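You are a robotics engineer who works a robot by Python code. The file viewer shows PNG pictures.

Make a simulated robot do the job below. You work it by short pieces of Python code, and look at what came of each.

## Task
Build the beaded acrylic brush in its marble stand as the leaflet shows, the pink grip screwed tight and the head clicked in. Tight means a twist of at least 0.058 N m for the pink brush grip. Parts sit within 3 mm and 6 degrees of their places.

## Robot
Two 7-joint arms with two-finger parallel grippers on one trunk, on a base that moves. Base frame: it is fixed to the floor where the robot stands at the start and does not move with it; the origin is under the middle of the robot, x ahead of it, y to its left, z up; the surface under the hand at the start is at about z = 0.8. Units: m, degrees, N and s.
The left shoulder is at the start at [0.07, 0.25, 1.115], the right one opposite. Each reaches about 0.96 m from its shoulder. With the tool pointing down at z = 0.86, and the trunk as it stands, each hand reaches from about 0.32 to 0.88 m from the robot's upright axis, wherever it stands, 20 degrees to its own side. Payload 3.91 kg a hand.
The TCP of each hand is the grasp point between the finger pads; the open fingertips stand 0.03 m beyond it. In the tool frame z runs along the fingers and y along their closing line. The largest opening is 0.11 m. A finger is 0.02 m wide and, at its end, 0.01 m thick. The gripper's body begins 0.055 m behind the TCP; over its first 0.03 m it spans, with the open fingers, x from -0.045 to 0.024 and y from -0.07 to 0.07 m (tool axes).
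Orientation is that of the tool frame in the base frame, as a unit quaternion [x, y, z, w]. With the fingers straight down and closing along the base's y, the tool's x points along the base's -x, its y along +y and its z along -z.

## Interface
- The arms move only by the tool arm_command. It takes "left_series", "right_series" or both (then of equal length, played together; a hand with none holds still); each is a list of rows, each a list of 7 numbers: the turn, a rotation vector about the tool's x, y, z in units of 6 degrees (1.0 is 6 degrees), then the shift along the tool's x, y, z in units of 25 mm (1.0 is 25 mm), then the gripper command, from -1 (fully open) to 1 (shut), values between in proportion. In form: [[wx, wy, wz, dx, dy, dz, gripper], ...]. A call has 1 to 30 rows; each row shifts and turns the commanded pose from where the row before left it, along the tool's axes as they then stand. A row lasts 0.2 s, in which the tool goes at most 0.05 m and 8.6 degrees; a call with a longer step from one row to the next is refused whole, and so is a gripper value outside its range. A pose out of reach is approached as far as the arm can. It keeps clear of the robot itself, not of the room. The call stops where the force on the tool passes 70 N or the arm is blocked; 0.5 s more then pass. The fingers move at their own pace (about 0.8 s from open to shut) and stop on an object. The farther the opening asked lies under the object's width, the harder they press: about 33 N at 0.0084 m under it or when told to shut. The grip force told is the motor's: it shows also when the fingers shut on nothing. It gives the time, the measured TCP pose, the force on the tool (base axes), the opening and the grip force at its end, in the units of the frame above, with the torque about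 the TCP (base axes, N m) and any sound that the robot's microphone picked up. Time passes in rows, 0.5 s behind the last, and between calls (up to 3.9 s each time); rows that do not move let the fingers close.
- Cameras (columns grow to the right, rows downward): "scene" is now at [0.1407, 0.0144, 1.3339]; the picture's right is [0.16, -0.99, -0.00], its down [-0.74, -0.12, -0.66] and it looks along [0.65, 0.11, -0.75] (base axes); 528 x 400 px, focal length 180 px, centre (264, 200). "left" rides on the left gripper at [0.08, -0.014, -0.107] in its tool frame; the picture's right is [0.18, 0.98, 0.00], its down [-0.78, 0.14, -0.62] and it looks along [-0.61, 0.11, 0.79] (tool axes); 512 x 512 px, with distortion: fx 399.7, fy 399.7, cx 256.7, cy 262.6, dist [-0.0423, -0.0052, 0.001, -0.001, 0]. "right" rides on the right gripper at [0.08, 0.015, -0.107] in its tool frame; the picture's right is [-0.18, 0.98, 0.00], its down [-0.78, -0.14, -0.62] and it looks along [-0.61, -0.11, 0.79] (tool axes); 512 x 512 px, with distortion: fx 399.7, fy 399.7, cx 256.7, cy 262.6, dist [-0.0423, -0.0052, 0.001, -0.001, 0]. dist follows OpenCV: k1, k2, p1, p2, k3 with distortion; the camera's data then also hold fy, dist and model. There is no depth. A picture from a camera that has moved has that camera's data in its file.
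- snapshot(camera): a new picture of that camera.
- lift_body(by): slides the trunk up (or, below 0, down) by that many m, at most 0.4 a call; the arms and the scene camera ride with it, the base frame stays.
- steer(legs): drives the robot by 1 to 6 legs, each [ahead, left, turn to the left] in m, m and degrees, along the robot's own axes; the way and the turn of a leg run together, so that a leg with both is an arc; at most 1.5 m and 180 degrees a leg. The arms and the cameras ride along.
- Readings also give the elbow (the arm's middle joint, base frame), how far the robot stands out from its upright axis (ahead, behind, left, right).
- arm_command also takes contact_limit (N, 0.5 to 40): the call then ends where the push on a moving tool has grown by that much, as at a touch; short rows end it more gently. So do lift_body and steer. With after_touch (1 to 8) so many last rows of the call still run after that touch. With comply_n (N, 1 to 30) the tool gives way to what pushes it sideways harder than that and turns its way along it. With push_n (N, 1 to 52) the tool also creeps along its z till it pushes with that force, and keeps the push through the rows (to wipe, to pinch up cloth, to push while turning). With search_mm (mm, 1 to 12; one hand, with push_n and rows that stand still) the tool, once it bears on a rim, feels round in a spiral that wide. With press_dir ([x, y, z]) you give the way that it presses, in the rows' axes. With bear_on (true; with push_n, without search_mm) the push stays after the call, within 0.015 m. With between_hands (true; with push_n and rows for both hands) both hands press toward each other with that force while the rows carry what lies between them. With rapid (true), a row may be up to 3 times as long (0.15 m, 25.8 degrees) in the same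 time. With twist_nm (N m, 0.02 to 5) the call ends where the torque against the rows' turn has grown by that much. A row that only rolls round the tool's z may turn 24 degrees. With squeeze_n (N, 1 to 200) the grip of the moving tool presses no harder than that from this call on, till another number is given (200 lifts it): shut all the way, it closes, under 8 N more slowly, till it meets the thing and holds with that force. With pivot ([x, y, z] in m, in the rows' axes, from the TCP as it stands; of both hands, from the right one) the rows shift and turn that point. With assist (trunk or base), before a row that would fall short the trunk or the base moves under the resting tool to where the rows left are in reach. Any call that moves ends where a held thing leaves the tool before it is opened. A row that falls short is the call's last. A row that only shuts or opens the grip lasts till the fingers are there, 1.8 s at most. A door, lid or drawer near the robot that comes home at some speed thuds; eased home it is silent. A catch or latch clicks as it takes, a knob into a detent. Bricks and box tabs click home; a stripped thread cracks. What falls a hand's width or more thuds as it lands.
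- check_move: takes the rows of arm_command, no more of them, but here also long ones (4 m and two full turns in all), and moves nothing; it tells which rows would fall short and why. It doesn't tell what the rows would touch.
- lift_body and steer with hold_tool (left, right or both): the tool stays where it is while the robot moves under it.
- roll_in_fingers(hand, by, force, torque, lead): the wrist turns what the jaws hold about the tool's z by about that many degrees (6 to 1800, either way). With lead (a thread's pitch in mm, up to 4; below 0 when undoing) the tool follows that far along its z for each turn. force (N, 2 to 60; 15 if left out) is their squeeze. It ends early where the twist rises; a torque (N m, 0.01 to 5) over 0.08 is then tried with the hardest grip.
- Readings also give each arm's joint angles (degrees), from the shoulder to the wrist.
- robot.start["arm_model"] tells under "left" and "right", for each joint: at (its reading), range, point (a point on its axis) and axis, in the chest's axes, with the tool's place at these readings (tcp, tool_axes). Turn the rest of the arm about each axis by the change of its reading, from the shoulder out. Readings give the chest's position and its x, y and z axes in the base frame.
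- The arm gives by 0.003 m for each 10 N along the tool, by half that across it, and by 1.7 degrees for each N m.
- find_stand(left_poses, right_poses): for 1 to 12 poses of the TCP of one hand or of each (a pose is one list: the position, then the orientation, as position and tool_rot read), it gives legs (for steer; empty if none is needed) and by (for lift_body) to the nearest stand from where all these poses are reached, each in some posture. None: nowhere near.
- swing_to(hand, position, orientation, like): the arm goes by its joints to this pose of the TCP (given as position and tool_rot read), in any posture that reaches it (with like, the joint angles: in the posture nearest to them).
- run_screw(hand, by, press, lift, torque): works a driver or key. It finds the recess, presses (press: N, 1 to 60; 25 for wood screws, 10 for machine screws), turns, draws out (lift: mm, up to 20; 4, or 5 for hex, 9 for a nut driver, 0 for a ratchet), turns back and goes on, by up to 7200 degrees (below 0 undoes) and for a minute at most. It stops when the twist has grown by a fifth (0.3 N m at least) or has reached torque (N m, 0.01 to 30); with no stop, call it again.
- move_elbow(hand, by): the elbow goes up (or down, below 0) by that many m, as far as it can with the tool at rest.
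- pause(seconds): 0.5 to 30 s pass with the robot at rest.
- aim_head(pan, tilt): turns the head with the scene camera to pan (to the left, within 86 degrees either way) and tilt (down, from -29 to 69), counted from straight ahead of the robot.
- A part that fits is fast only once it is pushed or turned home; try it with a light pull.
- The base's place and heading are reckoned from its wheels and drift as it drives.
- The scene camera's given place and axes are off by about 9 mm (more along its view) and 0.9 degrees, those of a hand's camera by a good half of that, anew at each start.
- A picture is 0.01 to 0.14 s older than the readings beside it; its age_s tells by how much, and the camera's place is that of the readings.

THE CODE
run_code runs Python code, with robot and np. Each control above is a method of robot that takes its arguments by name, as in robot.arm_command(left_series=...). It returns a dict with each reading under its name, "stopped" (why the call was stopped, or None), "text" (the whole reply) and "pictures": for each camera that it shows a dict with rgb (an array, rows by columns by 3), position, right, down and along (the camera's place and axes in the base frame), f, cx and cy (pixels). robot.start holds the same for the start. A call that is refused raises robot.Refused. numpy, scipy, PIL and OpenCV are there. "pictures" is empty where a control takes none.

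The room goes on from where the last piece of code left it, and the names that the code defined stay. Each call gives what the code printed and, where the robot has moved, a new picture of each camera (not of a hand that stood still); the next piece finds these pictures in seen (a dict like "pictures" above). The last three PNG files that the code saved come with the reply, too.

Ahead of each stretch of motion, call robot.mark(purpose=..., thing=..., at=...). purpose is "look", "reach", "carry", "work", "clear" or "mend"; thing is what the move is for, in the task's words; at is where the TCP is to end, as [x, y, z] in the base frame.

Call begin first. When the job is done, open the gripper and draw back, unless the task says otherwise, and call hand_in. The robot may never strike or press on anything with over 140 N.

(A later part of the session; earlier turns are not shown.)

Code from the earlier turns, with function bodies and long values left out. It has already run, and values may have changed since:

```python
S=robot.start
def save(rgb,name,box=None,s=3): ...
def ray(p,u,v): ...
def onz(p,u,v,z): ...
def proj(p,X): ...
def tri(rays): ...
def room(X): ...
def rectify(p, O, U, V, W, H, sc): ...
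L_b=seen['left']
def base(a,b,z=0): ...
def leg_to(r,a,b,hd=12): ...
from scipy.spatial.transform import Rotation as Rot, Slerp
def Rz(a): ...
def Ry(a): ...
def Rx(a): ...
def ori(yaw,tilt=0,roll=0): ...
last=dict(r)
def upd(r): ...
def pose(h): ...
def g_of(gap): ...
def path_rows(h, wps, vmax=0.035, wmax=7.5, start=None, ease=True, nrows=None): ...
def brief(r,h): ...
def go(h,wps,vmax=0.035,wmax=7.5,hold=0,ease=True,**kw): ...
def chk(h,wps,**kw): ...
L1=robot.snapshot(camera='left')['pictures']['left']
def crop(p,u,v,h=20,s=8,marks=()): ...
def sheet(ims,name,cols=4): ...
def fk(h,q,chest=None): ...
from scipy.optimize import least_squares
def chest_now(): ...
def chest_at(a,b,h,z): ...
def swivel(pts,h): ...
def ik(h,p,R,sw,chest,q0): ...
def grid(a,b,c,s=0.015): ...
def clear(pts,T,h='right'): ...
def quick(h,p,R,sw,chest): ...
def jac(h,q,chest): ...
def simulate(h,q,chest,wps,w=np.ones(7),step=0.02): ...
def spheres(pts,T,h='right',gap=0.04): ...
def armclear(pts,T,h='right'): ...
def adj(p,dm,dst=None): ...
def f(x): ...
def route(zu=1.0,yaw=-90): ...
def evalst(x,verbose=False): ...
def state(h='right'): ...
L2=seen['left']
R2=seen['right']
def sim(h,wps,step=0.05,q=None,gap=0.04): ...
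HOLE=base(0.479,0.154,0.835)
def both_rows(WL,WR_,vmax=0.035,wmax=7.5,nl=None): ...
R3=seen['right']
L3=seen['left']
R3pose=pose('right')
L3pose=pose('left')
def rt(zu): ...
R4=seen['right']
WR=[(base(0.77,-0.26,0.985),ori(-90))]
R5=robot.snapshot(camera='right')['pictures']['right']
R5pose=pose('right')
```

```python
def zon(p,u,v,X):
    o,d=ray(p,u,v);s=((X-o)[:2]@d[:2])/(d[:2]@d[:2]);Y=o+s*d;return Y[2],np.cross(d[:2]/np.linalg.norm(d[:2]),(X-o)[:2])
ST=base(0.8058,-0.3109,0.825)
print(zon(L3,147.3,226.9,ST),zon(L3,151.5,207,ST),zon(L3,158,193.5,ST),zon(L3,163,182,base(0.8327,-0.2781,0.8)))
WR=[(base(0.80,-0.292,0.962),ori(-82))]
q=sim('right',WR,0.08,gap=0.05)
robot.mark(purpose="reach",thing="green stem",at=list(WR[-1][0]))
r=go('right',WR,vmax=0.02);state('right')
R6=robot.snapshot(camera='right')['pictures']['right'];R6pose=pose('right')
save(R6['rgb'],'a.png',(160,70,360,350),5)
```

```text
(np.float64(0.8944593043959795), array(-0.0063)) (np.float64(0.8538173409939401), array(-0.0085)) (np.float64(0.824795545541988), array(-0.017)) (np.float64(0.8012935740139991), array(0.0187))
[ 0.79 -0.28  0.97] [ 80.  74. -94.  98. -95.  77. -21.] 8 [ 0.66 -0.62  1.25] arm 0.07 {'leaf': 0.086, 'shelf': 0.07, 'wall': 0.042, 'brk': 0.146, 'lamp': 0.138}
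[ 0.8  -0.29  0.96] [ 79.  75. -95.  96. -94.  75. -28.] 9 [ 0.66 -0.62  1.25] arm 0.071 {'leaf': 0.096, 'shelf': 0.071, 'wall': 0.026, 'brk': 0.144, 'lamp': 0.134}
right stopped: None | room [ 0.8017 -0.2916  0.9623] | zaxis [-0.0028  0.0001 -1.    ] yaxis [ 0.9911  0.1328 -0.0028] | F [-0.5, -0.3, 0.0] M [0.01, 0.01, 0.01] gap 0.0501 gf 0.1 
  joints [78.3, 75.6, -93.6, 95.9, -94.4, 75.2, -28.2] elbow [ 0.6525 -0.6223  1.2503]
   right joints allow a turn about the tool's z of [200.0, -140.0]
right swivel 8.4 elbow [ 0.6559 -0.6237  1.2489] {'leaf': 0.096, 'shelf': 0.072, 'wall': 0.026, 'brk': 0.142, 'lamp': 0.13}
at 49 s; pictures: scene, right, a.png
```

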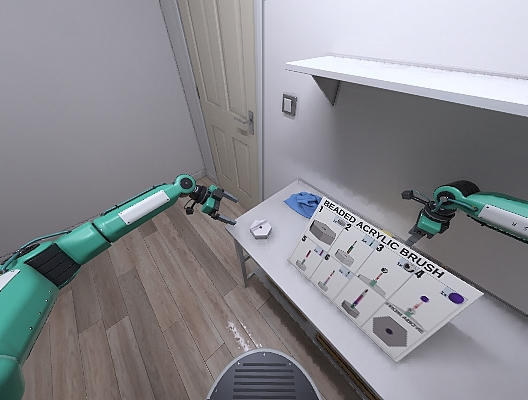

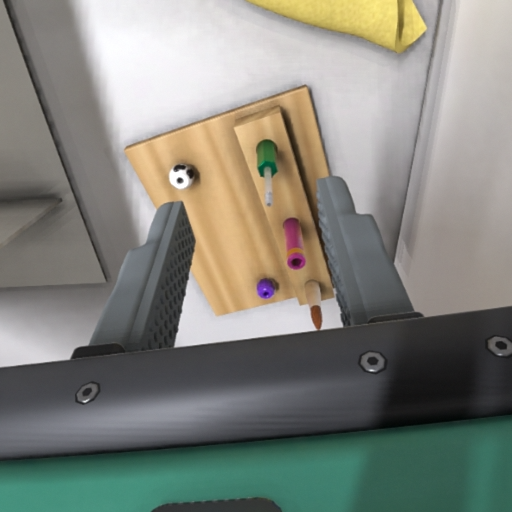

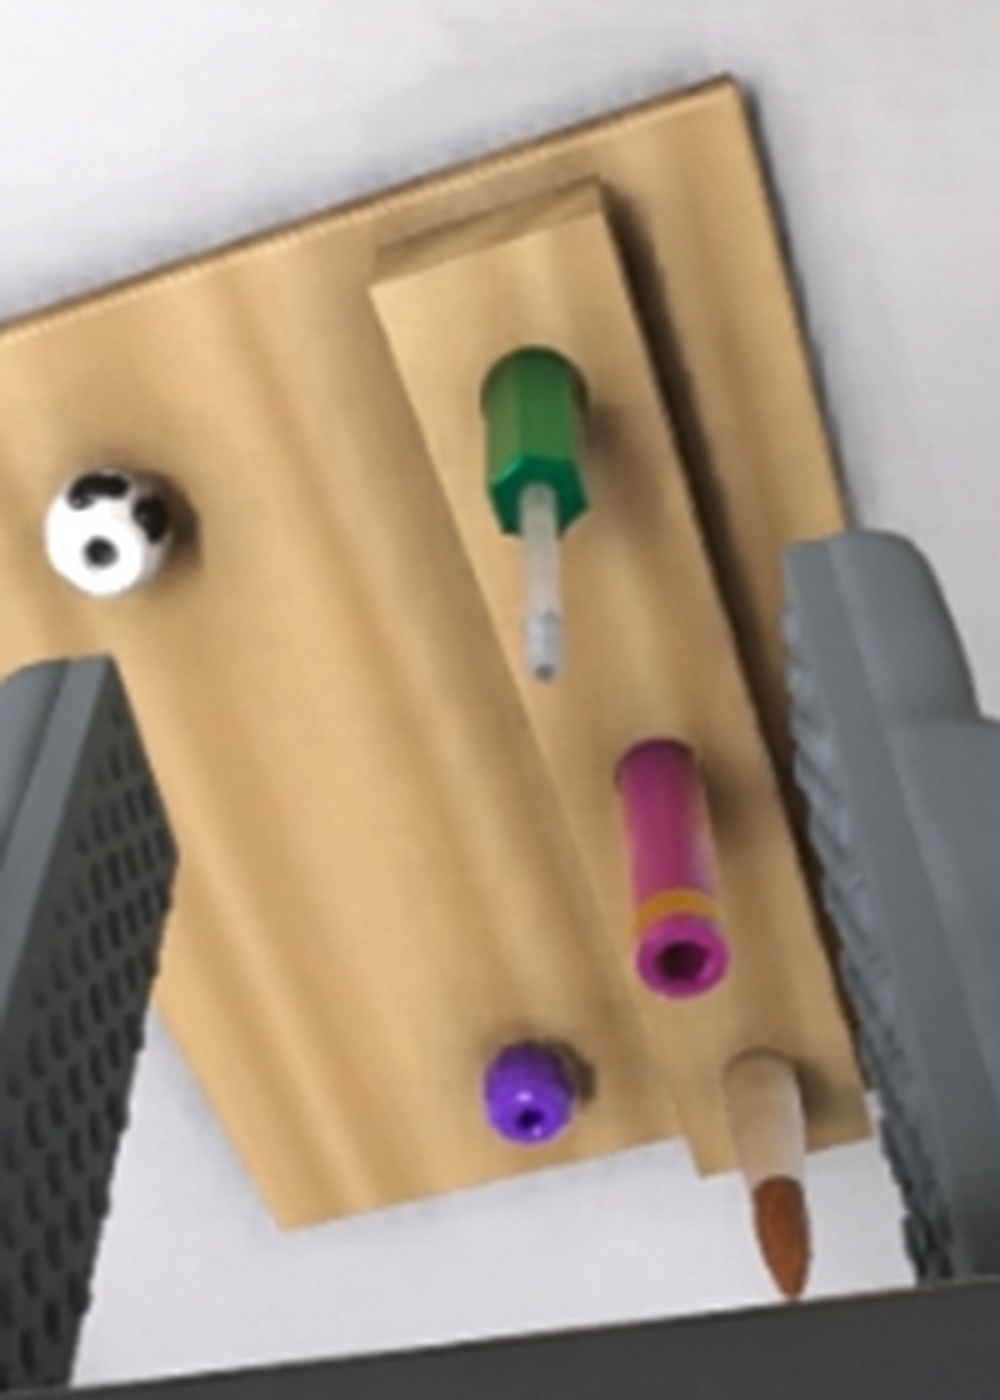

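```python
def camtool(p,ps):
    Rc=np.array([p['right'],p['down'],p['along']]).T
    return ps[1].T@(p['position']-ps[0]),ps[1].T@Rc
for p,ps in[(S['pictures']['right'],(np.array(S['right_position']),Rot.from_quat(S['right_tool_rot']).as_matrix())),(R3,R3pose),(R5,R5pose),(R6,R6pose)]:
    a,b=camtool(p,ps);print(a*1000,np.degrees(Rot.from_matrix(b).as_rotvec()))
ims=[]
for p,pts in[(R2,[(108,213),(126,250),(398,167),(397,210)]),(R6,[(182,201),(195,241),(317,180),(318,220)])]:
    for u,v in pts: ims.append(crop(p,u,v,15,10,[(u,v)]))
sheet(ims,'a.png',4)
pt=dict(R6);a,b=camtool(R6,R6pose);pt.update(position=a,right=b[:,0],down=b[:,1],along=b[:,2])
for g in(0.11,0.05): print(proj(pt,np.array([[.01,-g/2,.03],[-.01,-g/2,.03],[.01,g/2,.03],[-.01,g/2,.03]])))
print(last['right_position'],last['right_tool_rot'])
```

```text
[  81.5148   14.3148 -107.3088] [-27.5346 -33.2237  96.0477]
[  80.0543   14.4351 -110.1617] [-27.7023 -32.8718  96.1377]
[  79.5728   14.9203 -107.8526] [-27.4855 -33.0443  96.3942]
[  79.0699   13.0182 -108.5986] [-27.53   -33.1066  96.1556]
[[120.2814 207.3562]
 [138.0147 247.3714]
 [402.078  161.4525]
 [400.2675 207.7722]]
[[192.7547 195.1814]
 [205.8076 236.9835]
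 [321.2805 174.2142]
 [325.3593 218.9201]]
[0.8448, -0.1185, 0.9623] [0.576, 0.817, -0.001, -0.001]
at 49 s; pictures: a.png
```

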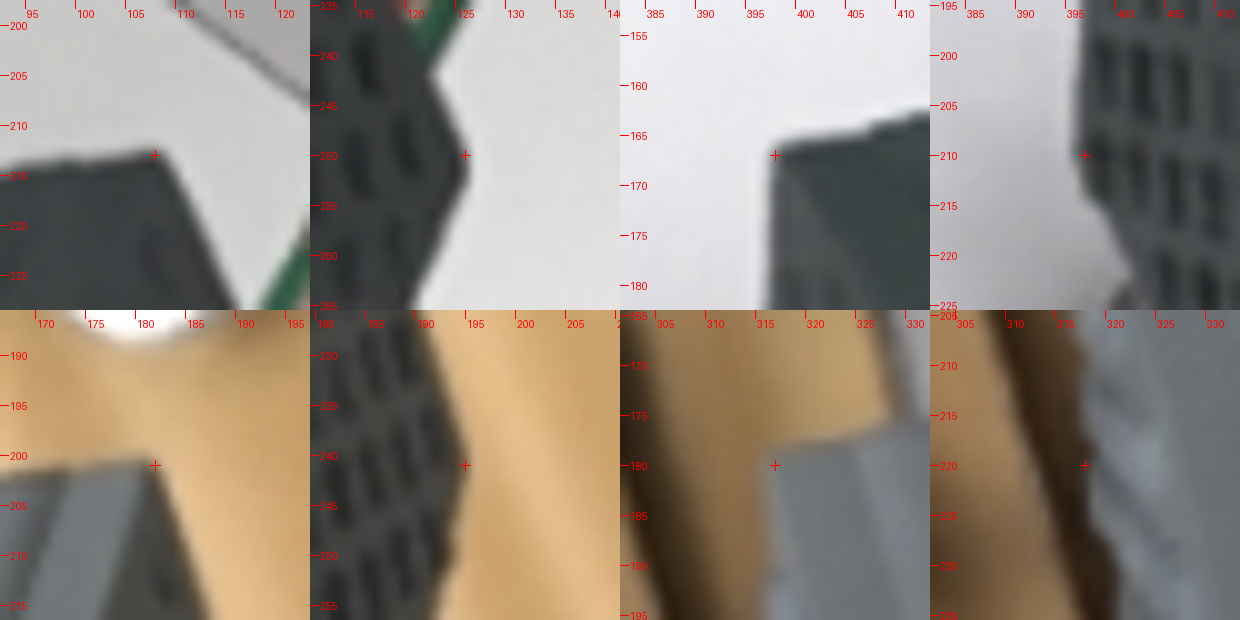

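```python
def c2p(x,y,box,s): return (box[0]+x/s-0.5,box[1]+y/s-0.5)
ims=[crop(R6,267,169,15,14),crop(R6,268,200,15,14),crop(R6,296,261,15,14),crop(R6,181,177,15,14),crop(R6,265,288,15,14),crop(R6,315,305,30,7),crop(R5,241,199,15,14),crop(R5,321,289,15,14)]
sheet(ims,'a.png',4)
ims=[crop(R6,125,149,10,14),crop(R6,307,87,10,14),crop(R6,217,316,10,14),crop(R6,234,127,10,14),crop(R6,280,112,10,14),crop(R5,190,181,10,14),crop(R5,346,109,10,14),crop(R5,278,317,10,14),crop(R5,286,152,10,14),crop(R5,325,134,10,14)]
sheet(ims,'b.png',5)
```

```text
at 49 s; pictures: a.png, b.png
```

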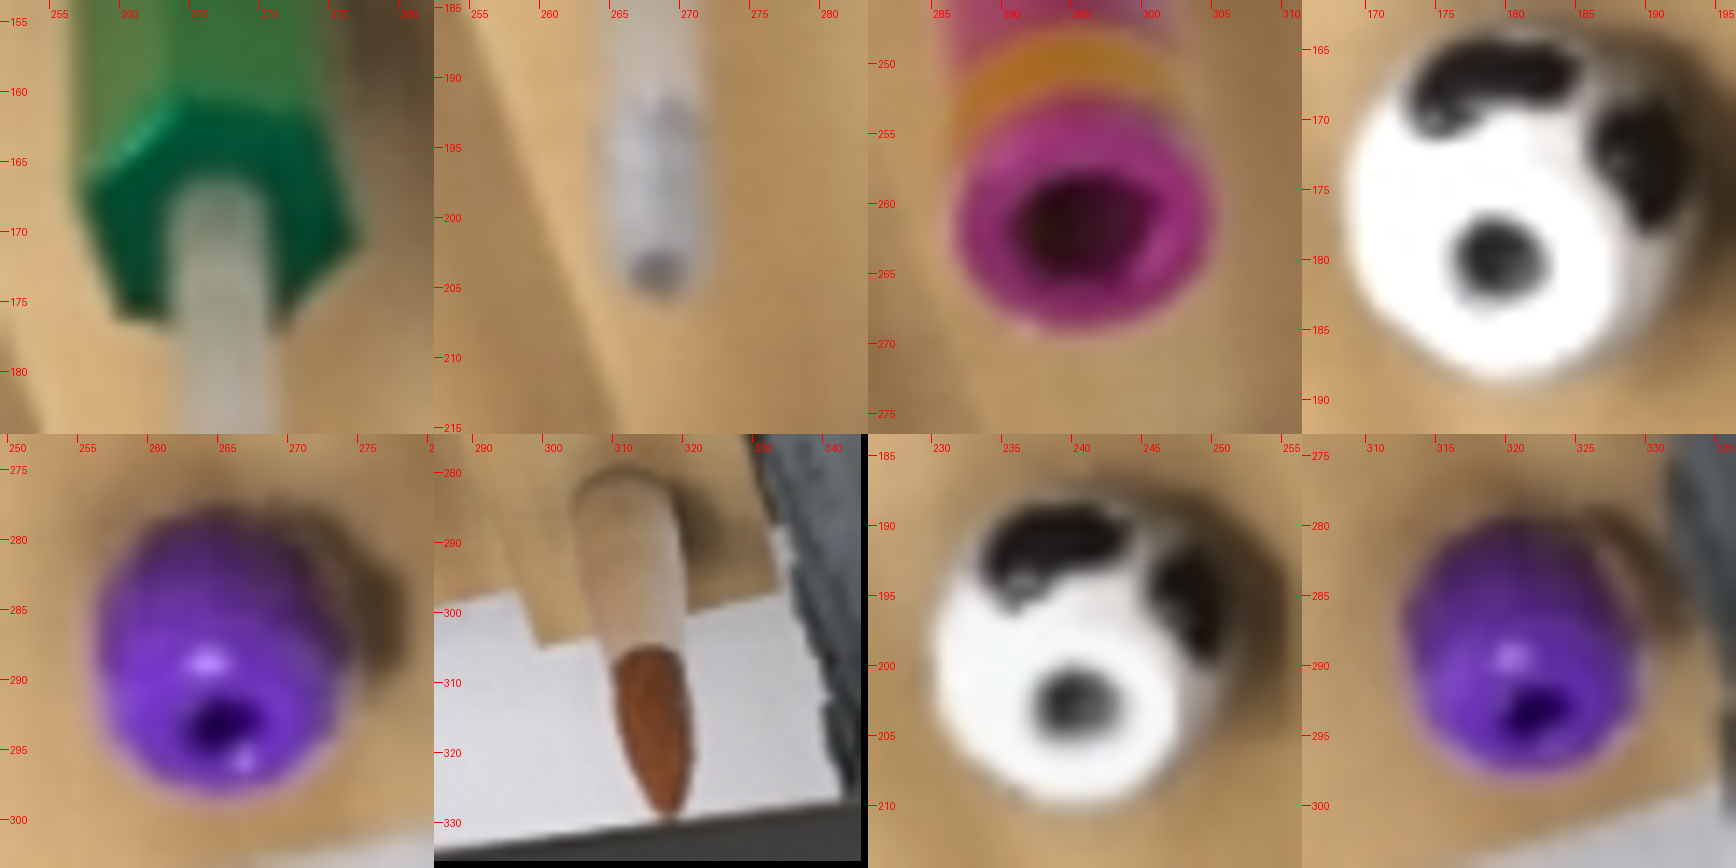

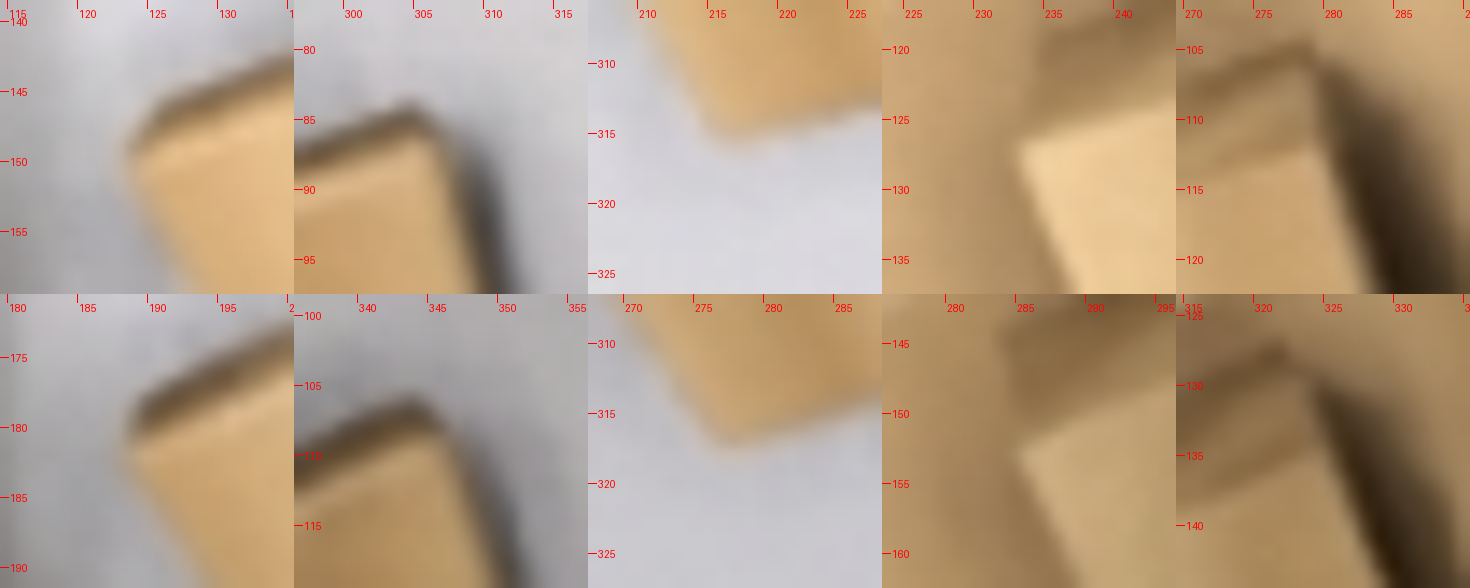

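```python
ims=[crop(R3,u,v,10,12) for u,v in[(153,51),(173,115),(234,135),(282,93),(272,20),(219,70),(277,240),(465,182)]]
ims+=[crop(L2,u,v,10,12) for u,v in[(213,31),(252,86),(317,86),(357,29),(65,39),(165,191)]]
ims+=[crop(L3,u,v,10,12) for u,v in[(195,52),(198,89),(251,110),(310,107),(328,75),(266,42),(258,81),(95,77),(223,145),(332,30),(201,5)]]
ims+=[crop(R2,331,162,10,12),crop(R4,107,109,10,12),crop(R2,384,258,10,12)]
sheet(ims,'a.png',7)
```

```text
at 49 s; pictures: a.png
```

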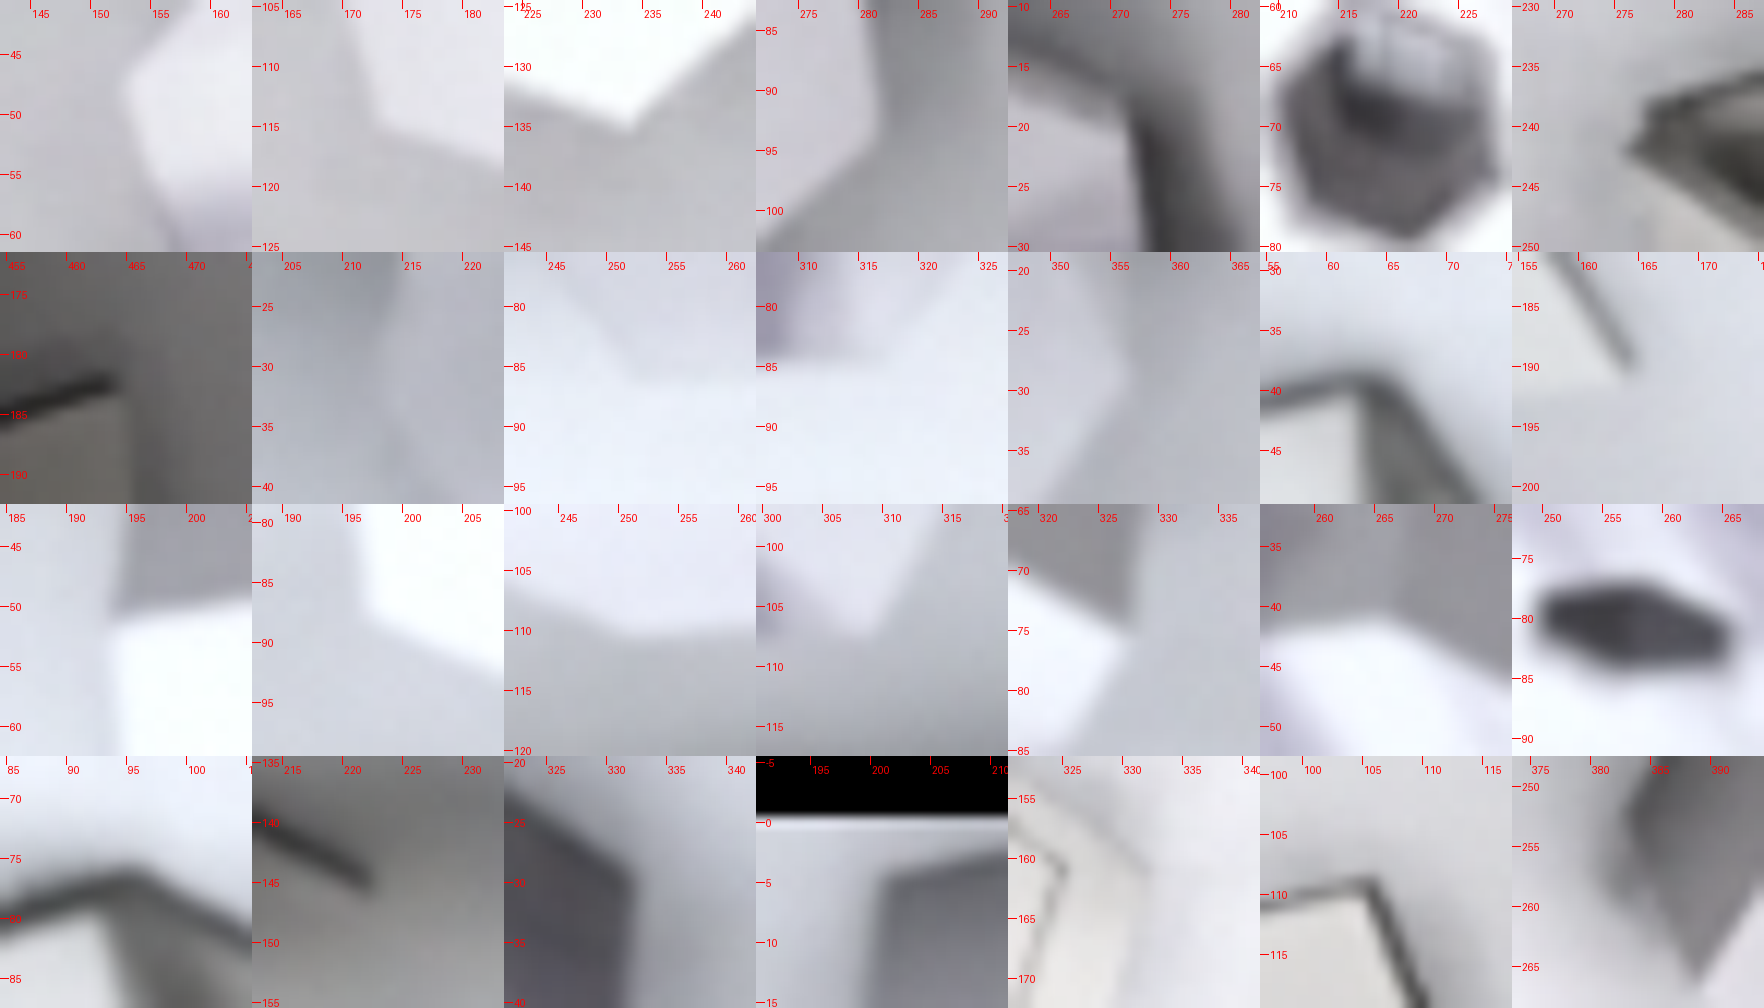

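```python
samp={'right':[(S['pictures']['right'],(np.array(S['right_position']),Rot.from_quat(S['right_tool_rot']).as_matrix())),(R3,R3pose),(R5,R5pose),(R6,R6pose),
   (R2,(np.array([0.4564,-0.0565,1.1217]),Rot.from_quat([-0.504,0.864,-0.001,0.0]).as_matrix())),(R4,(base(0.7599,-0.0281,0.9811),None))],
 'left':[(S['pictures']['left'],(np.array(S['left_position']),Rot.from_quat(S['left_tool_rot']).as_matrix())),(L3,L3pose),(L1,(np.array([0.5359,0.3601,1.0304]),Rot.from_quat([0.475,0.859,-0.094,0.167]).as_matrix())),(L2,(np.array([0.4045,0.2467,1.0311]),Rot.from_quat([0.085,0.978,-0.018,0.189]).as_matrix())),(L_b,(np.array([0.1908,-0.4354,1.1022]),Rot.from_quat([0.614,0.789,0.0,-0.001]).as_matrix()))]}
samp['right']=samp['right'][:5]
NOM={}
for h in samp:
    c=[camtool(p,ps) for p,ps in samp[h]]
    NOM[h]=(np.mean([x[0] for x in c],0),Rot.from_matrix([x[1] for x in c]).mean().as_matrix());print(h,NOM[h][0],np.std([x[0] for x in c],0),NOM[h][1].T)
NOM['right']=(np.array([0.080,0.0143,-0.1080]),NOM['right'][1])
def toolpose(p,h='right'):
    Rc=np.array([p['right'],p['down'],p['along']]).T;Rc=Rot.from_matrix(Rc).as_matrix()
    R=Rc@NOM[h][1].T;return np.array(p['position'])-R@NOM[h][0],R
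def toolcam(h):
    q=dict(R6);b=NOM[h][1];q.update(position=NOM[h][0],right=b[:,0],down=b[:,1],along=b[:,2]);return q
PIC=dict(R2=R2,R3=R3,R4=R4,R5=R5,R6=R6,L2=L2,L3=L3)
PT=dict(baseback=dict(R3=(464.7,183),R4=(105.6,109.5),L2=(165,191),L3=(222.8,146)),
 silver=dict(R5=(240.3,202.8),R6=(179.6,180.0)),purple=dict(R5=(322.2,293.2),R6=(265.4,293.2)),
 c1=dict(R5=(188.3,182),R6=(123,149.5)),c2=dict(R5=(345.8,108.3),R6=(305.8,86.3)),c3=dict(R5=(277,318),R6=(216.2,316.3)),
 blk1=dict(R5=(285.2,152.6),R6=(233.2,126.8)),blk2=dict(R5=(325.5,134),R6=(279.8,112)))
# stand: index k -> vertex at 21+60k deg, 'h' hole, 'b1' bottom
STO=[('R3',2,(152.5,47)),('R3',3,(172.8,115.3)),('R3',4,(234,135.2)),('R3',5,(281.8,93)),('R3',0,(271.3,20.7)),('R3','h',(219.3,70.3)),
 ('L2',4,(213,31.5)),('L2',5,(252.3,86.3)),('L2',0,(316.5,85.3)),('L2',1,(356.7,28.5)),('L2','h',(283.3,29.8)),
 ('L3',2,(266.5,41)),('L3',3,(193.6,51.3)),('L3',4,(197,88.3)),('L3',5,(251,110.7)),('L3',0,(309.3,107.7)),('L3',1,(327.5,75.3)),('L3','h',(257.6,80.8)),('L3',11,(332.3,29.5)),('L3',13,(200.7,4.5)),('R2',3,(389,267.5))]
FO=[(0.1099,1,-1,(108.5,212.5)),(0.1099,-1,-1,(126.3,251)),(0.1099,1,1,(397.7,166)),(0.1099,-1,1,(396.7,211)),(0.0501,1,-1,(181.7,200.3)),(0.0501,-1,-1,(195,241)),(0.0501,1,1,(316,178.5))]
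def standpt(sp,k):
    if k=='h': return sp[:3]
    a=np.radians(12+sp[4]+60*(k%10));return sp[:3]+np.array([sp[3]*np.cos(a),sp[3]*np.sin(a),-sp[5]*(k>=10)])
DM={'right':np.zeros(6),'left':np.zeros(6)}
def cal(p,h='right'): return adj(p,DM[h])
def BA(show=True):
    global SP,FP,PX
    names=list(PT)
    X0=np.array([tri([ray(cal(PIC[k],'right' if k[0]=='R' else 'left'),*uv) for k,uv in PT[nm].items()])[0] for nm in names])
    lab=[]
    def f(x):
        dm={'R':x[:6],'L':x[6:12]};sp=x[12:18];fp=x[18:21];X=x[21:].reshape(-1,3)
        A={k:adj(p,dm[k[0]]) for k,p in PIC.items()};tc=adj(toolcam('right'),dm['R'])
        out=[x[:3]/0.004,x[3:6]/0.007,x[6:9]/0.004,x[9:12]/0.007,(fp-[0.001,0.01,0.03])/[0.001,0.0007,0.0005]];lab.clear()
        for k,i,uv in STO: out.append((proj(A[k],standpt(sp,i))[0]-uv)/0.5);lab.append((k,i))
        for g,sx,sy,uv in FO: out.append((proj(tc,np.array([sx*fp[1],sy*(g/2+fp[0]),fp[2]]))[0]-uv)/0.5);lab.append(('F',g,sx,sy))
        for i,nm in enumerate(names):
            for k,uv in PT[nm].items(): out.append((proj(A[k],X[i])[0]-uv)/0.5);lab.append((nm,k))
        return np.concatenate(out)
    s=least_squares(f,np.r_[DM['right'],DM['left'],HOLE,0.048,21,0.035,0.001,0.01,0.03,X0.ravel()],loss='soft_l1',x_scale='jac')
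    DM['right']=s.x[:6];DM['left']=s.x[6:12];SP=s.x[12:18];FP=s.x[18:21];PX=dict(zip(names,s.x[21:].reshape(-1,3)))
    sd=np.sqrt(np.diag(np.linalg.inv(s.jac.T@s.jac)))
    for i,h in((0,'right'),(6,'left')): print(h,s.x[i:i+3]*1000,np.degrees(s.x[i+3:i+6]),'sd',sd[i:i+3]*1000,np.degrees(sd[i+3:i+6]))
    print('stand',room(SP[:3]),SP[3:],'sd',sd[12:15]*1000,'finger',FP)
    res=s.fun[15:].reshape(-1,2)*0.5;print('rms',np.sqrt((res**2).mean()),[(l,np.round(e,1)) for l,e in zip(lab,res) if np.abs(e).max()>0.8])
    for i,nm in enumerate(names):print(nm,room(PX[nm]),np.round(sd[21+3*i:24+3*i]*1000,1))
BA()
```

```text
right [ 0.0801  0.014  -0.1084] [0.0008 0.0007 0.001 ] [[-0.1785  0.9839 -0.0003]
 [-0.7763 -0.141  -0.6144]
 [-0.6046 -0.1094  0.789 ]]
left [ 0.08   -0.0141 -0.1065] [0.0005 0.001  0.0006] [[ 0.1786  0.9839 -0.    ]
 [-0.7755  0.1407 -0.6154]
 [-0.6055  0.1099  0.7882]]
right [-1.5775 -0.6507  3.2864] [0.0944 1.1874 0.2019] sd [1.0604 0.8902 1.0569] [0.2687 0.3554 0.1133]
left [ 4.9175  3.4857 -3.9534] [ 0.088  -0.2181 -0.0365] sd [1.3234 1.7761 2.1942] [0.2205 0.1698 0.2147]
stand [0.4801 0.1591 0.8369] [ 0.0485 21.7091  0.0311] sd [1.0121 0.9865 1.2658] finger [0.0007 0.0096 0.0304]
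rms 6.479841555447771 [(('L2', 4), array([-1.5,  0.7])), (('L2', 5), array([-0.1, -1. ])), (('L2', 0), array([ 0.1, -1.1])), (('L3', 'h'), array([-0.1,  1.2])), (('R2', 3), array([ 52.3, -33. ])), (('F', 0.1099, -1, -1), array([-0.4,  0.9])), (('F', 0.1099, -1, 1), array([-1.2, -0.5])), (('baseback', 'L2'), array([-2.4,  1.1])), (('silver', 'R5'), array([-0.3,  1.3])), (('purple', 'R5'), array([-0.1,  0.9])), (('c1', 'R5'), array([-0.3,  1.3])), (('c2', 'R5'), array([-1.6,  0.5])), (('c2', 'R6'), array([ 1.3, -0.3])), (('c3', 'R5'), array([-0.1,  0.8])), (('blk1', 'R5'), array([-0.6,  1.3])), (('blk2', 'R5'), array([-1.6,  0.9])), (('blk2', 'R6'), array([ 1.4, -0.5]))]
baseback [ 0.6613 -0.0157  0.8044] [1.4 1.1 1.5]
silver [ 0.7519 -0.3277  0.8287] [1.  3.5 6.5]
purple [ 0.8054 -0.4246  0.8343] [2.1 8.6 9.5]
c1 [ 0.7151 -0.3106  0.815 ] [1.6 2.8 5.7]
c2 [ 0.8359 -0.2789  0.8042] [2.  2.3 9. ]
c3 [ 0.7607 -0.4697  0.813 ] [1.3 9.3 8.9]
blk1 [ 0.7896 -0.2937  0.8305] [ 0.9  3.6 10. ]
blk2 [ 0.8187 -0.2901  0.8175] [ 2.4  4.2 14. ]
at 49 s; pictures: none, as the robot has not moved
```

```python
STO[-1]=('R2',4,(389,267.5))
DP={}
def BA(show=True):
    global SP,FP,PX
    names=list(PT);ks=list(PIC)
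    X0=np.array([tri([ray(cal(PIC[k],'right' if k[0]=='R' else 'left'),*uv) for k,uv in PT[nm].items()])[0] if len(PT[nm])>1 else onz(PIC[list(PT[nm])[0]],*list(PT[nm].values())[0],ZP[nm][0]) for nm in names])
    lab=[];nk=len(ks);o=21+6*nk
    def f(x):
        dm={'R':x[:6],'L':x[6:12]};sp=x[12:18];fp=x[18:21];dp=x[21:o].reshape(-1,6);X=x[o:].reshape(-1,3)
        A={k:adj(PIC[k],dm[k[0]]+dp[i]) for i,k in enumerate(ks)};tc=adj(toolcam('right'),dm['R'])
        out=[x[:3]/0.004,x[3:6]/0.007,x[6:9]/0.004,x[9:12]/0.007,(fp-[0.001,0.01,0.03])/[0.001,0.0007,0.0005],(dp/[.0006,.0006,.0006,.002,.002,.002]).ravel()];lab.clear()
        for k,i,uv in STO: out.append((proj(A[k],standpt(sp,i))[0]-uv)/0.5);lab.append((k,i))
        for g,sx,sy,uv in FO: out.append((proj(tc,np.array([sx*fp[1],sy*(g/2+fp[0]),fp[2]]))[0]-uv)/0.5);lab.append(('F',g,sx,sy))
        for i,nm in enumerate(names):
            for k,uv in PT[nm].items(): out.append((proj(A[k],X[i])[0]-uv)/0.5);lab.append((nm,k))
        ex=[(X[names.index(a),2]-X[names.index(b),2])/0.0003 for a,b in SAMEZ]+[(X[names.index(a),2]-z)/sd for a,(z,sd) in ZP.items()]+[(sp[2]-sp[5]+0.005-X[names.index('c1'),2])/0.003]
        out.append(ex)
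        return np.concatenate(out)
    s=least_squares(f,np.r_[DM['right'],DM['left'],HOLE,0.048,21,0.035,0.001,0.01,0.03,np.zeros(6*nk),X0.ravel()],loss='soft_l1',x_scale='jac',max_nfev=40)
    DM['right']=s.x[:6];DM['left']=s.x[6:12];SP=s.x[12:18];FP=s.x[18:21];PX=dict(zip(names,s.x[o:].reshape(-1,3)))
    DP.update(zip(ks,s.x[21:o].reshape(-1,6)))
    sd=np.sqrt(np.diag(np.linalg.inv(s.jac.T@s.jac)))
    for i,h in((0,'right'),(6,'left')): print(h,s.x[i:i+3]*1000,np.degrees(s.x[i+3:i+6]),'sd',sd[i:i+3]*1000,np.degrees(sd[i+3:i+6]))
    print('stand',room(SP[:3]),SP[3:],'sd',sd[12:15]*1000,'finger',FP)
    res=s.fun[15+6*nk:15+6*nk+2*len(lab)].reshape(-1,2)*0.5;print('rms',np.sqrt((res**2).mean()),[(l,np.round(e,1)) for l,e in zip(lab,res) if np.abs(e).max()>0.8])
    for i,nm in enumerate(names):print(nm,room(PX[nm]),np.round(sd[o+3*i:o+3+3*i]*1000,1))
def pic(k): return adj(PIC[k],DM['right' if k[0]=='R' else 'left']+DP.get(k,0))
SAMEZ=[('c1','c2'),('c1','c3'),('blk1','blk2')];ZP={'blk1':(0.826,0.004)}
BA()
HX=[(263.3,160.3),(273.3,162),(276.8,171),(270.3,177.8),(259.3,176.5),(256.6,167.3)]
def hexfit(p,HX,z):
    V=np.array([room(onz(p,u,v,z)) for u,v in HX]);c=V.mean(0);w=(V[:,0]-c[0])+1j*(V[:,1]-c[1])
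    return c,np.abs(w).mean(),np.degrees(np.angle((w**6).sum()))/6
print(hexfit(pic('R6'),HX,0.856))
for nm,uv,z in[('rod',(268.3,204),0.9),('hole',(266.2,148.5),0.826),('grip',(295.1,260.7),0.865),('griphole',(291.7,226),0.826),('headhole',(311.5,286),0.826)]:print(nm,room(onz(pic('R6'),*uv,z)))
```

```text
right [-0.5646  4.0242  3.3942] [ 1.7326  0.8373 -0.0479] sd [1.1472 1.8407 1.1232] [0.6626 0.3783 0.1239]
left [ 7.0325  5.2301 -4.6101] [ 0.1738 -0.0345  0.2367] sd [2.1907 2.2408 2.6842] [0.2437 0.2568 0.2223]
stand [0.4814 0.1629 0.8378] [ 0.0485 21.6213  0.031 ] sd [1.5488 1.9848 2.0821] finger [0.0008 0.0095 0.0301]
rms 0.34685622335650557 [(('L2', 4), array([-0.8,  1.1])), (('L2', 0), array([ 0.3, -0.9])), (('L3', 'h'), array([-0.2,  1.1])), (('F', 0.1099, -1, -1), array([-0.5,  0.8]))]
baseback [ 0.6614 -0.0095  0.8049] [1.6 2.7 2.1]
silver [ 0.7506 -0.3264  0.8229] [1.2 3.3 5.5]
purple [ 0.8053 -0.4296  0.821 ] [ 2.5  8.9 10.1]
c1 [ 0.7136 -0.3078  0.8117] [1.4 2.5 3.1]
c2 [ 0.8344 -0.2729  0.8117] [1.2 2.  3.1]
c3 [ 0.7606 -0.4623  0.8117] [1.6 5.1 3.1]
blk1 [ 0.789  -0.2916  0.8263] [1.  2.  3.2]
blk2 [ 0.8175 -0.2836  0.8262] [1.1 1.9 3.2]
(array([ 0.8081, -0.3073,  0.856 ]), np.float64(0.00581655451116921), np.float64(-12.907740330996063))
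rod [ 0.8077 -0.3063  0.9   ]
hole [ 0.8087 -0.3061  0.826 ]
grip [ 0.8246 -0.3658  0.865 ]
griphole [ 0.8255 -0.3635  0.826 ]
headhole [ 0.842  -0.4195  0.826 ]
at 49 s; pictures: none, as the robot has not moved
```

```python
def snap(k,h='right'):
    p=robot.snapshot(camera=h)['pictures'][h];PIC[k]=p;samp[h].append((p,pose(h)));return p
WR=[(base(0.808,-0.307,0.912),ori(-73),g_of(0.036))]
q=sim('right',WR,0.08,gap=0.036)
robot.mark(purpose="reach",thing="green stem",at=list(base(0.808,-0.307,0.872)))
r=go('right',WR,vmax=0.02);state('right')
R7=snap('R7')
print(room(toolpose(R7)[0]))
crop(R7,255,215,110,5).save('a.png')
```

```text
[ 0.8  -0.3   0.95] [ 77.  75. -95.  95. -95.  73. -32.] 10 [ 0.66 -0.62  1.25] arm 0.075 {'leaf': 0.095, 'shelf': 0.075, 'wall': 0.023, 'brk': 0.145, 'lamp': 0.131}
[ 0.81 -0.3   0.93] [ 76.  75. -96.  93. -95.  71. -36.] 12 [ 0.66 -0.62  1.24] arm 0.078 {'leaf': 0.096, 'shelf': 0.078, 'wall': 0.021, 'brk': 0.148, 'lamp': 0.134}
[ 0.81 -0.31  0.91] [ 75.  74. -98.  92. -95.  68. -39.] 13 [ 0.66 -0.62  1.24] arm 0.082 {'leaf': 0.1, 'shelf': 0.082, 'wall': 0.018, 'brk': 0.152, 'lamp': 0.137}
right stopped: None | room [ 0.8074 -0.307   0.911 ] | zaxis [-0.0003  0.0056 -1.    ] yaxis [0.9551 0.2962 0.0014] | F [-0.3, 0.4, -0.1] M [0.0, 0.05, 0.03] gap 0.036 gf 0.1 
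  joints [73.3, 75.0, -95.2, 92.9, -95.8, 68.6, -39.5] elbow [ 0.6555 -0.62    1.2412]
   right joints allow a turn about the tool's z of [210.0, -130.0]
right swivel 12.6 elbow [ 0.6557 -0.6221  1.2372] {'leaf': 0.097, 'shelf': 0.084, 'wall': 0.021, 'brk': 0.15, 'lamp': 0.132}
[ 0.8064 -0.3078  0.9117]
at 50 s; pictures: scene, right, a.png
```

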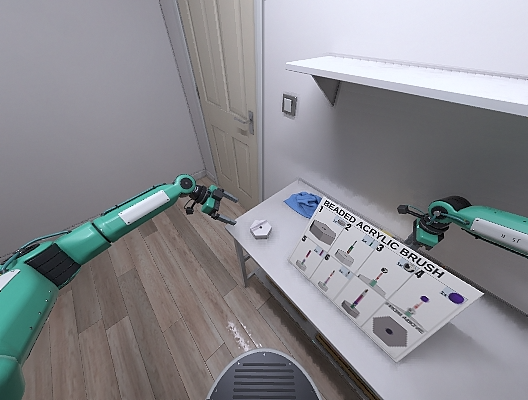

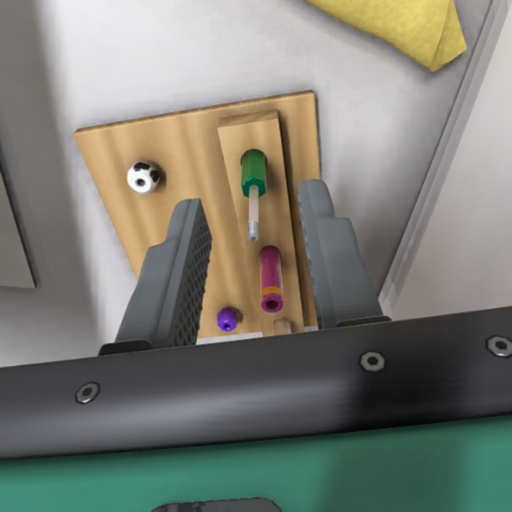

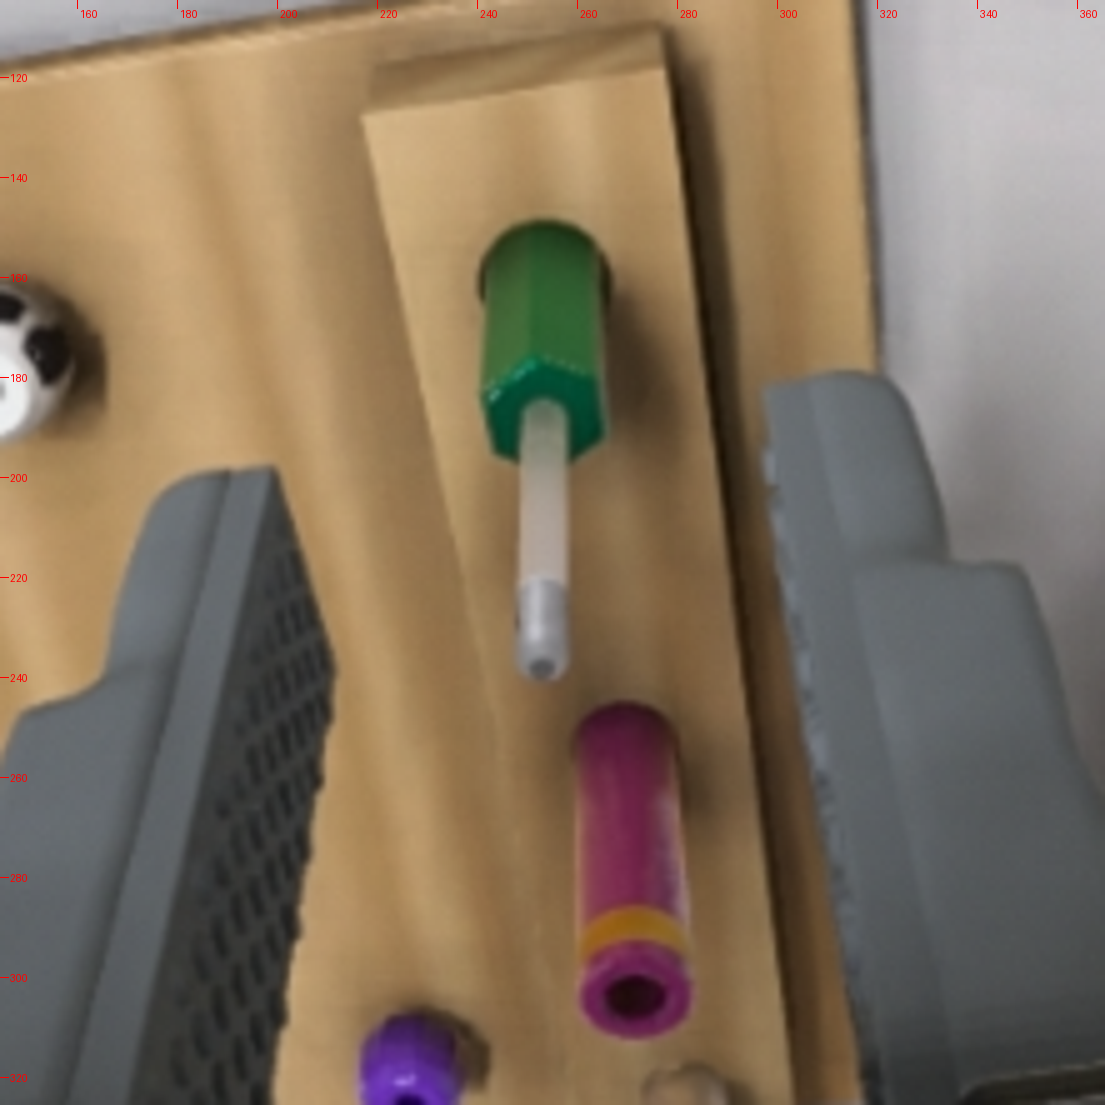

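```python
ims=[crop(R7,u,v,15,10) for u,v in[(253,186),(253,235),(271,303),(141,181),(227,324),(253,160),(74,131),(315,92),(217,128),(277,118),(199,199),(298,181),(211,239),(269,253),(282,325)]]
sheet(ims,'a.png',5)
```

```text
at 50 s; pictures: a.png
```

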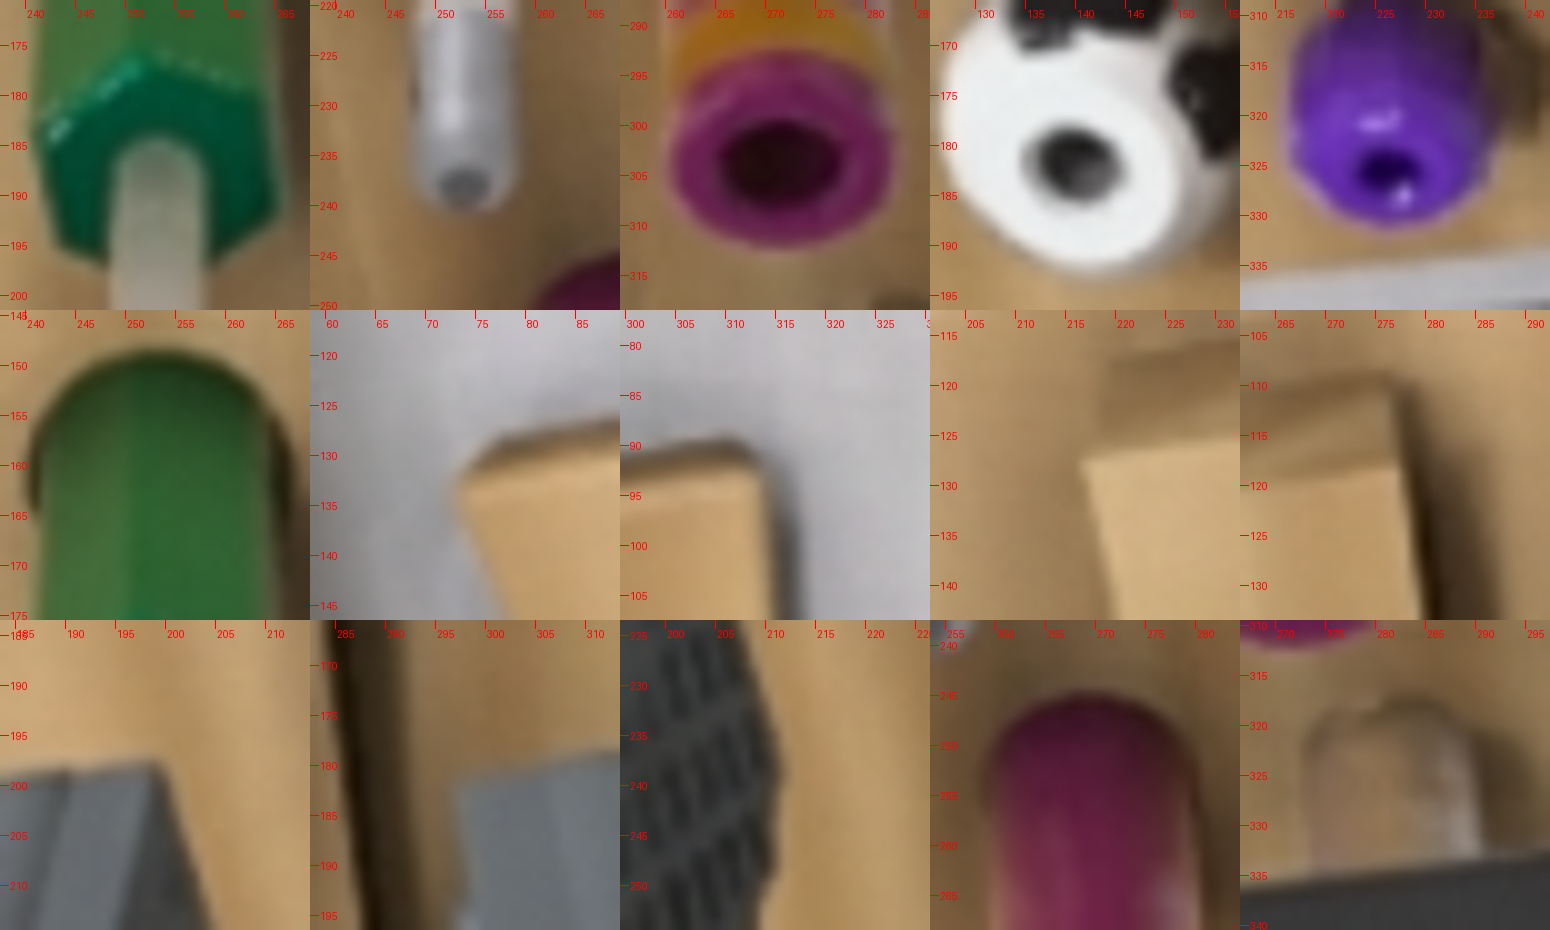

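```python
PT['silver']['R7']=(138.9,182.1);PT['purple']['R7']=(225.2,325.7);PT['c1']['R7']=(72.5,133);PT['c2']['R7']=(313.3,92.7);PT['blk1']['R7']=(216.6,127.4);PT['blk2']['R7']=(277.3,118.2)
PT['rod']=dict(R6=(268.3,204),R7=(251.9,238.1));PT['hex']=dict(R6=(266.6,169.1),R7=(253.1,187.6));PT['grip']=dict(R6=(295.1,260.7),R7=(270.6,303.3))
PT['shole']=dict(R7=(253.4,160.7),R5=(315.6,169.2));PT['ghole']=dict(R7=(269,253.5))
FO+=[(0.036,1,-1,(199.3,197.4)),(0.036,1,1,(297,180.7)),(0.036,-1,-1,(211.7,238.5))]
SAMEZ+=[('blk1','shole'),('blk1','ghole')];ZP={'ghole':(0.826,0.01)}
VERT=[('rod','hex',0.0007),('hex','shole',0.0005),('grip','ghole',0.0008)]
def BA(show=True):
    global SP,FP,PX
    names=list(PT);ks=list(PIC)
    X0=np.array([tri([ray(cal(PIC[k],'right' if k[0]=='R' else 'left'),*uv) for k,uv in PT[nm].items()])[0] if len(PT[nm])>1 else onz(PIC[list(PT[nm])[0]],*list(PT[nm].values())[0],ZP[nm][0]) for nm in names])
    lab=[];nk=len(ks);o=21+6*nk;I=names.index
    def f(x):
        dm={'R':x[:6],'L':x[6:12]};sp=x[12:18];fp=x[18:21];dp=x[21:o].reshape(-1,6);X=x[o:].reshape(-1,3)
        A={k:adj(PIC[k],dm[k[0]]+dp[i]) for i,k in enumerate(ks)};tc=adj(toolcam('right'),dm['R'])
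        out=[x[:3]/0.0035,x[3:6]/0.006,x[6:9]/0.0035,x[9:12]/0.006,(fp-[0.001,0.01,0.03])/[0.001,0.0007,0.0005],(dp/[.0006,.0006,.0006,.002,.002,.002]).ravel()];lab.clear()
        for k,i,uv in STO: out.append((proj(A[k],standpt(sp,i))[0]-uv)/0.5);lab.append((k,i))
        for g,sx,sy,uv in FO: out.append((proj(tc,np.array([sx*fp[1],sy*(g/2+fp[0]),fp[2]]))[0]-uv)/0.6);lab.append(('F',g,sx,sy))
        for i,nm in enumerate(names):
            for k,uv in PT[nm].items(): out.append((proj(A[k],X[i])[0]-uv)/0.5);lab.append((nm,k))
        out.append([(X[I(a),2]-X[I(b),2])/0.0003 for a,b in SAMEZ]+[(X[I(a),2]-z)/sd for a,(z,sd) in ZP.items()]+[(sp[2]-sp[5]+0.005-X[I('c1'),2])/0.003])
        for a,b,sd in VERT: out.append((X[I(a),:2]-X[I(b),:2])/sd)
        return np.concatenate(out)
    s=least_squares(f,np.r_[DM['right'],DM['left'],HOLE,0.048,21,0.035,0.001,0.01,0.03,np.zeros(6*nk),X0.ravel()],x_scale='jac',max_nfev=15)
    DM['right']=s.x[:6];DM['left']=s.x[6:12];SP=s.x[12:18];FP=s.x[18:21];PX=dict(zip(names,s.x[o:].reshape(-1,3)))
    DP.update(zip(ks,s.x[21:o].reshape(-1,6)))
    sd=np.sqrt(np.diag(np.linalg.inv(s.jac.T@s.jac)))
    for i,h in((0,'right'),(6,'left')): print(h,s.x[i:i+3]*1000,np.degrees(s.x[i+3:i+6]),'sd',sd[i:i+3]*1000,np.degrees(sd[i+3:i+6]))
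    print('stand',room(SP[:3]),SP[3:],'sd',sd[12:15]*1000,'finger',FP)
    res=s.fun[15+6*nk:15+6*nk+2*len(lab)].reshape(-1,2)*0.5;print('rms',np.sqrt((res**2).mean()),[(l,np.round(e,1)) for l,e in zip(lab,res) if np.abs(e).max()>0.8])
    for i,nm in enumerate(names):print(nm,room(PX[nm]),np.round(sd[o+3*i:o+3+3*i]*1000,1))
BA()
def tp(k):
    # tool pose consistent with the fitted picture k
    h='right' if k[0]=='R' else 'left'
    p=pic(k);tc=adj(toolcam(h),DM[h])
    Rc=np.array([p['right'],p['down'],p['along']]).T;Rt=np.array([tc['right'],tc['down'],tc['along']]).T
    R=Rot.from_matrix(Rc@Rt.T).as_matrix();return p['position']-R@tc['position'],R
p7,T7=tp('R7')
for nm in('rod','hex','shole'):print(nm,T7.T@(PX[nm]-p7)*1000)
print(hexfit(pic('R7'),[(251,175.3),(263,180),(265.5,192),(255.2,199.9),(243,195),(240.8,183.5)],PX['hex'][2]),np.degrees(np.arctan2(*room(T7[:,1])[1::-1])))
```

```text
right [-3.0562  5.0178  3.4342] [2.1228 1.7186 0.1133] sd [0.4237 0.5989 0.7566] [0.1806 0.1398 0.0963]
left [8.308  8.4918 1.6791] [-0.0284  0.1381  0.0466] sd [1.2382 1.5006 1.5159] [0.1848 0.1728 0.1616]
stand [0.4868 0.1629 0.8427] [ 0.0478 21.9595  0.0307] sd [0.7163 0.714  1.2755] finger [0.0008 0.0095 0.0304]
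rms 0.475350589360762 [(('L2', 4), array([-0.9,  1.1])), (('L2', 5), array([ 0.4, -0.8])), (('L2', 0), array([ 0.5, -1. ])), (('L3', 4), array([ 0.4, -0.8])), (('L3', 'h'), array([-0.2,  1. ])), (('R2', 4), array([ 1.5, -1.5])), (('F', 0.1099, -1, -1), array([-1. ,  0.9])), (('F', 0.1099, 1, 1), array([-0.8, -0.2])), (('F', 0.1099, -1, 1), array([-1.4, -0.3])), (('F', 0.036, 1, 1), array([0.8, 0.5])), (('baseback', 'L2'), array([-1. ,  0.9])), (('shole', 'R5'), array([-0.4, -1. ]))]
baseback [ 0.6668 -0.0075  0.8103] [0.8 0.9 1.4]
silver [ 0.7517 -0.3261  0.8246] [0.7 2.2 4.2]
purple [ 0.807  -0.435   0.8145] [1.5 4.9 5.6]
c1 [ 0.7151 -0.3082  0.8122] [0.8 1.2 2.4]
c2 [ 0.8352 -0.2729  0.8122] [0.7 0.7 2.4]
c3 [ 0.7627 -0.4614  0.8122] [0.8 2.5 2.4]
blk1 [ 0.7896 -0.2918  0.8269] [0.5 1.1 3. ]
blk2 [ 0.818  -0.2837  0.8269] [0.7 0.9 3. ]
rod [ 0.8074 -0.307   0.8999] [0.6 1.4 2.4]
hex [ 0.8085 -0.3068  0.858 ] [0.7 1.3 2.8]
grip [ 0.8246 -0.3619  0.8707] [1.  1.9 2.6]
shole [ 0.8093 -0.3067  0.827 ] [0.7 1.2 3. ]
ghole [ 0.8258 -0.3615  0.8269] [1.  1.9 3. ]
rod [-0.6238 -0.6726 11.8584]
hex [-0.9278  0.316  53.7474]
shole [-1.1934  0.9232 84.7995]
(array([ 0.8086, -0.3069,  0.858 ]), np.float64(0.005830890357506349), np.float64(-13.402752627543606)) 17.280747105780833
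at 50 s; pictures: none, as the robot has not moved
```

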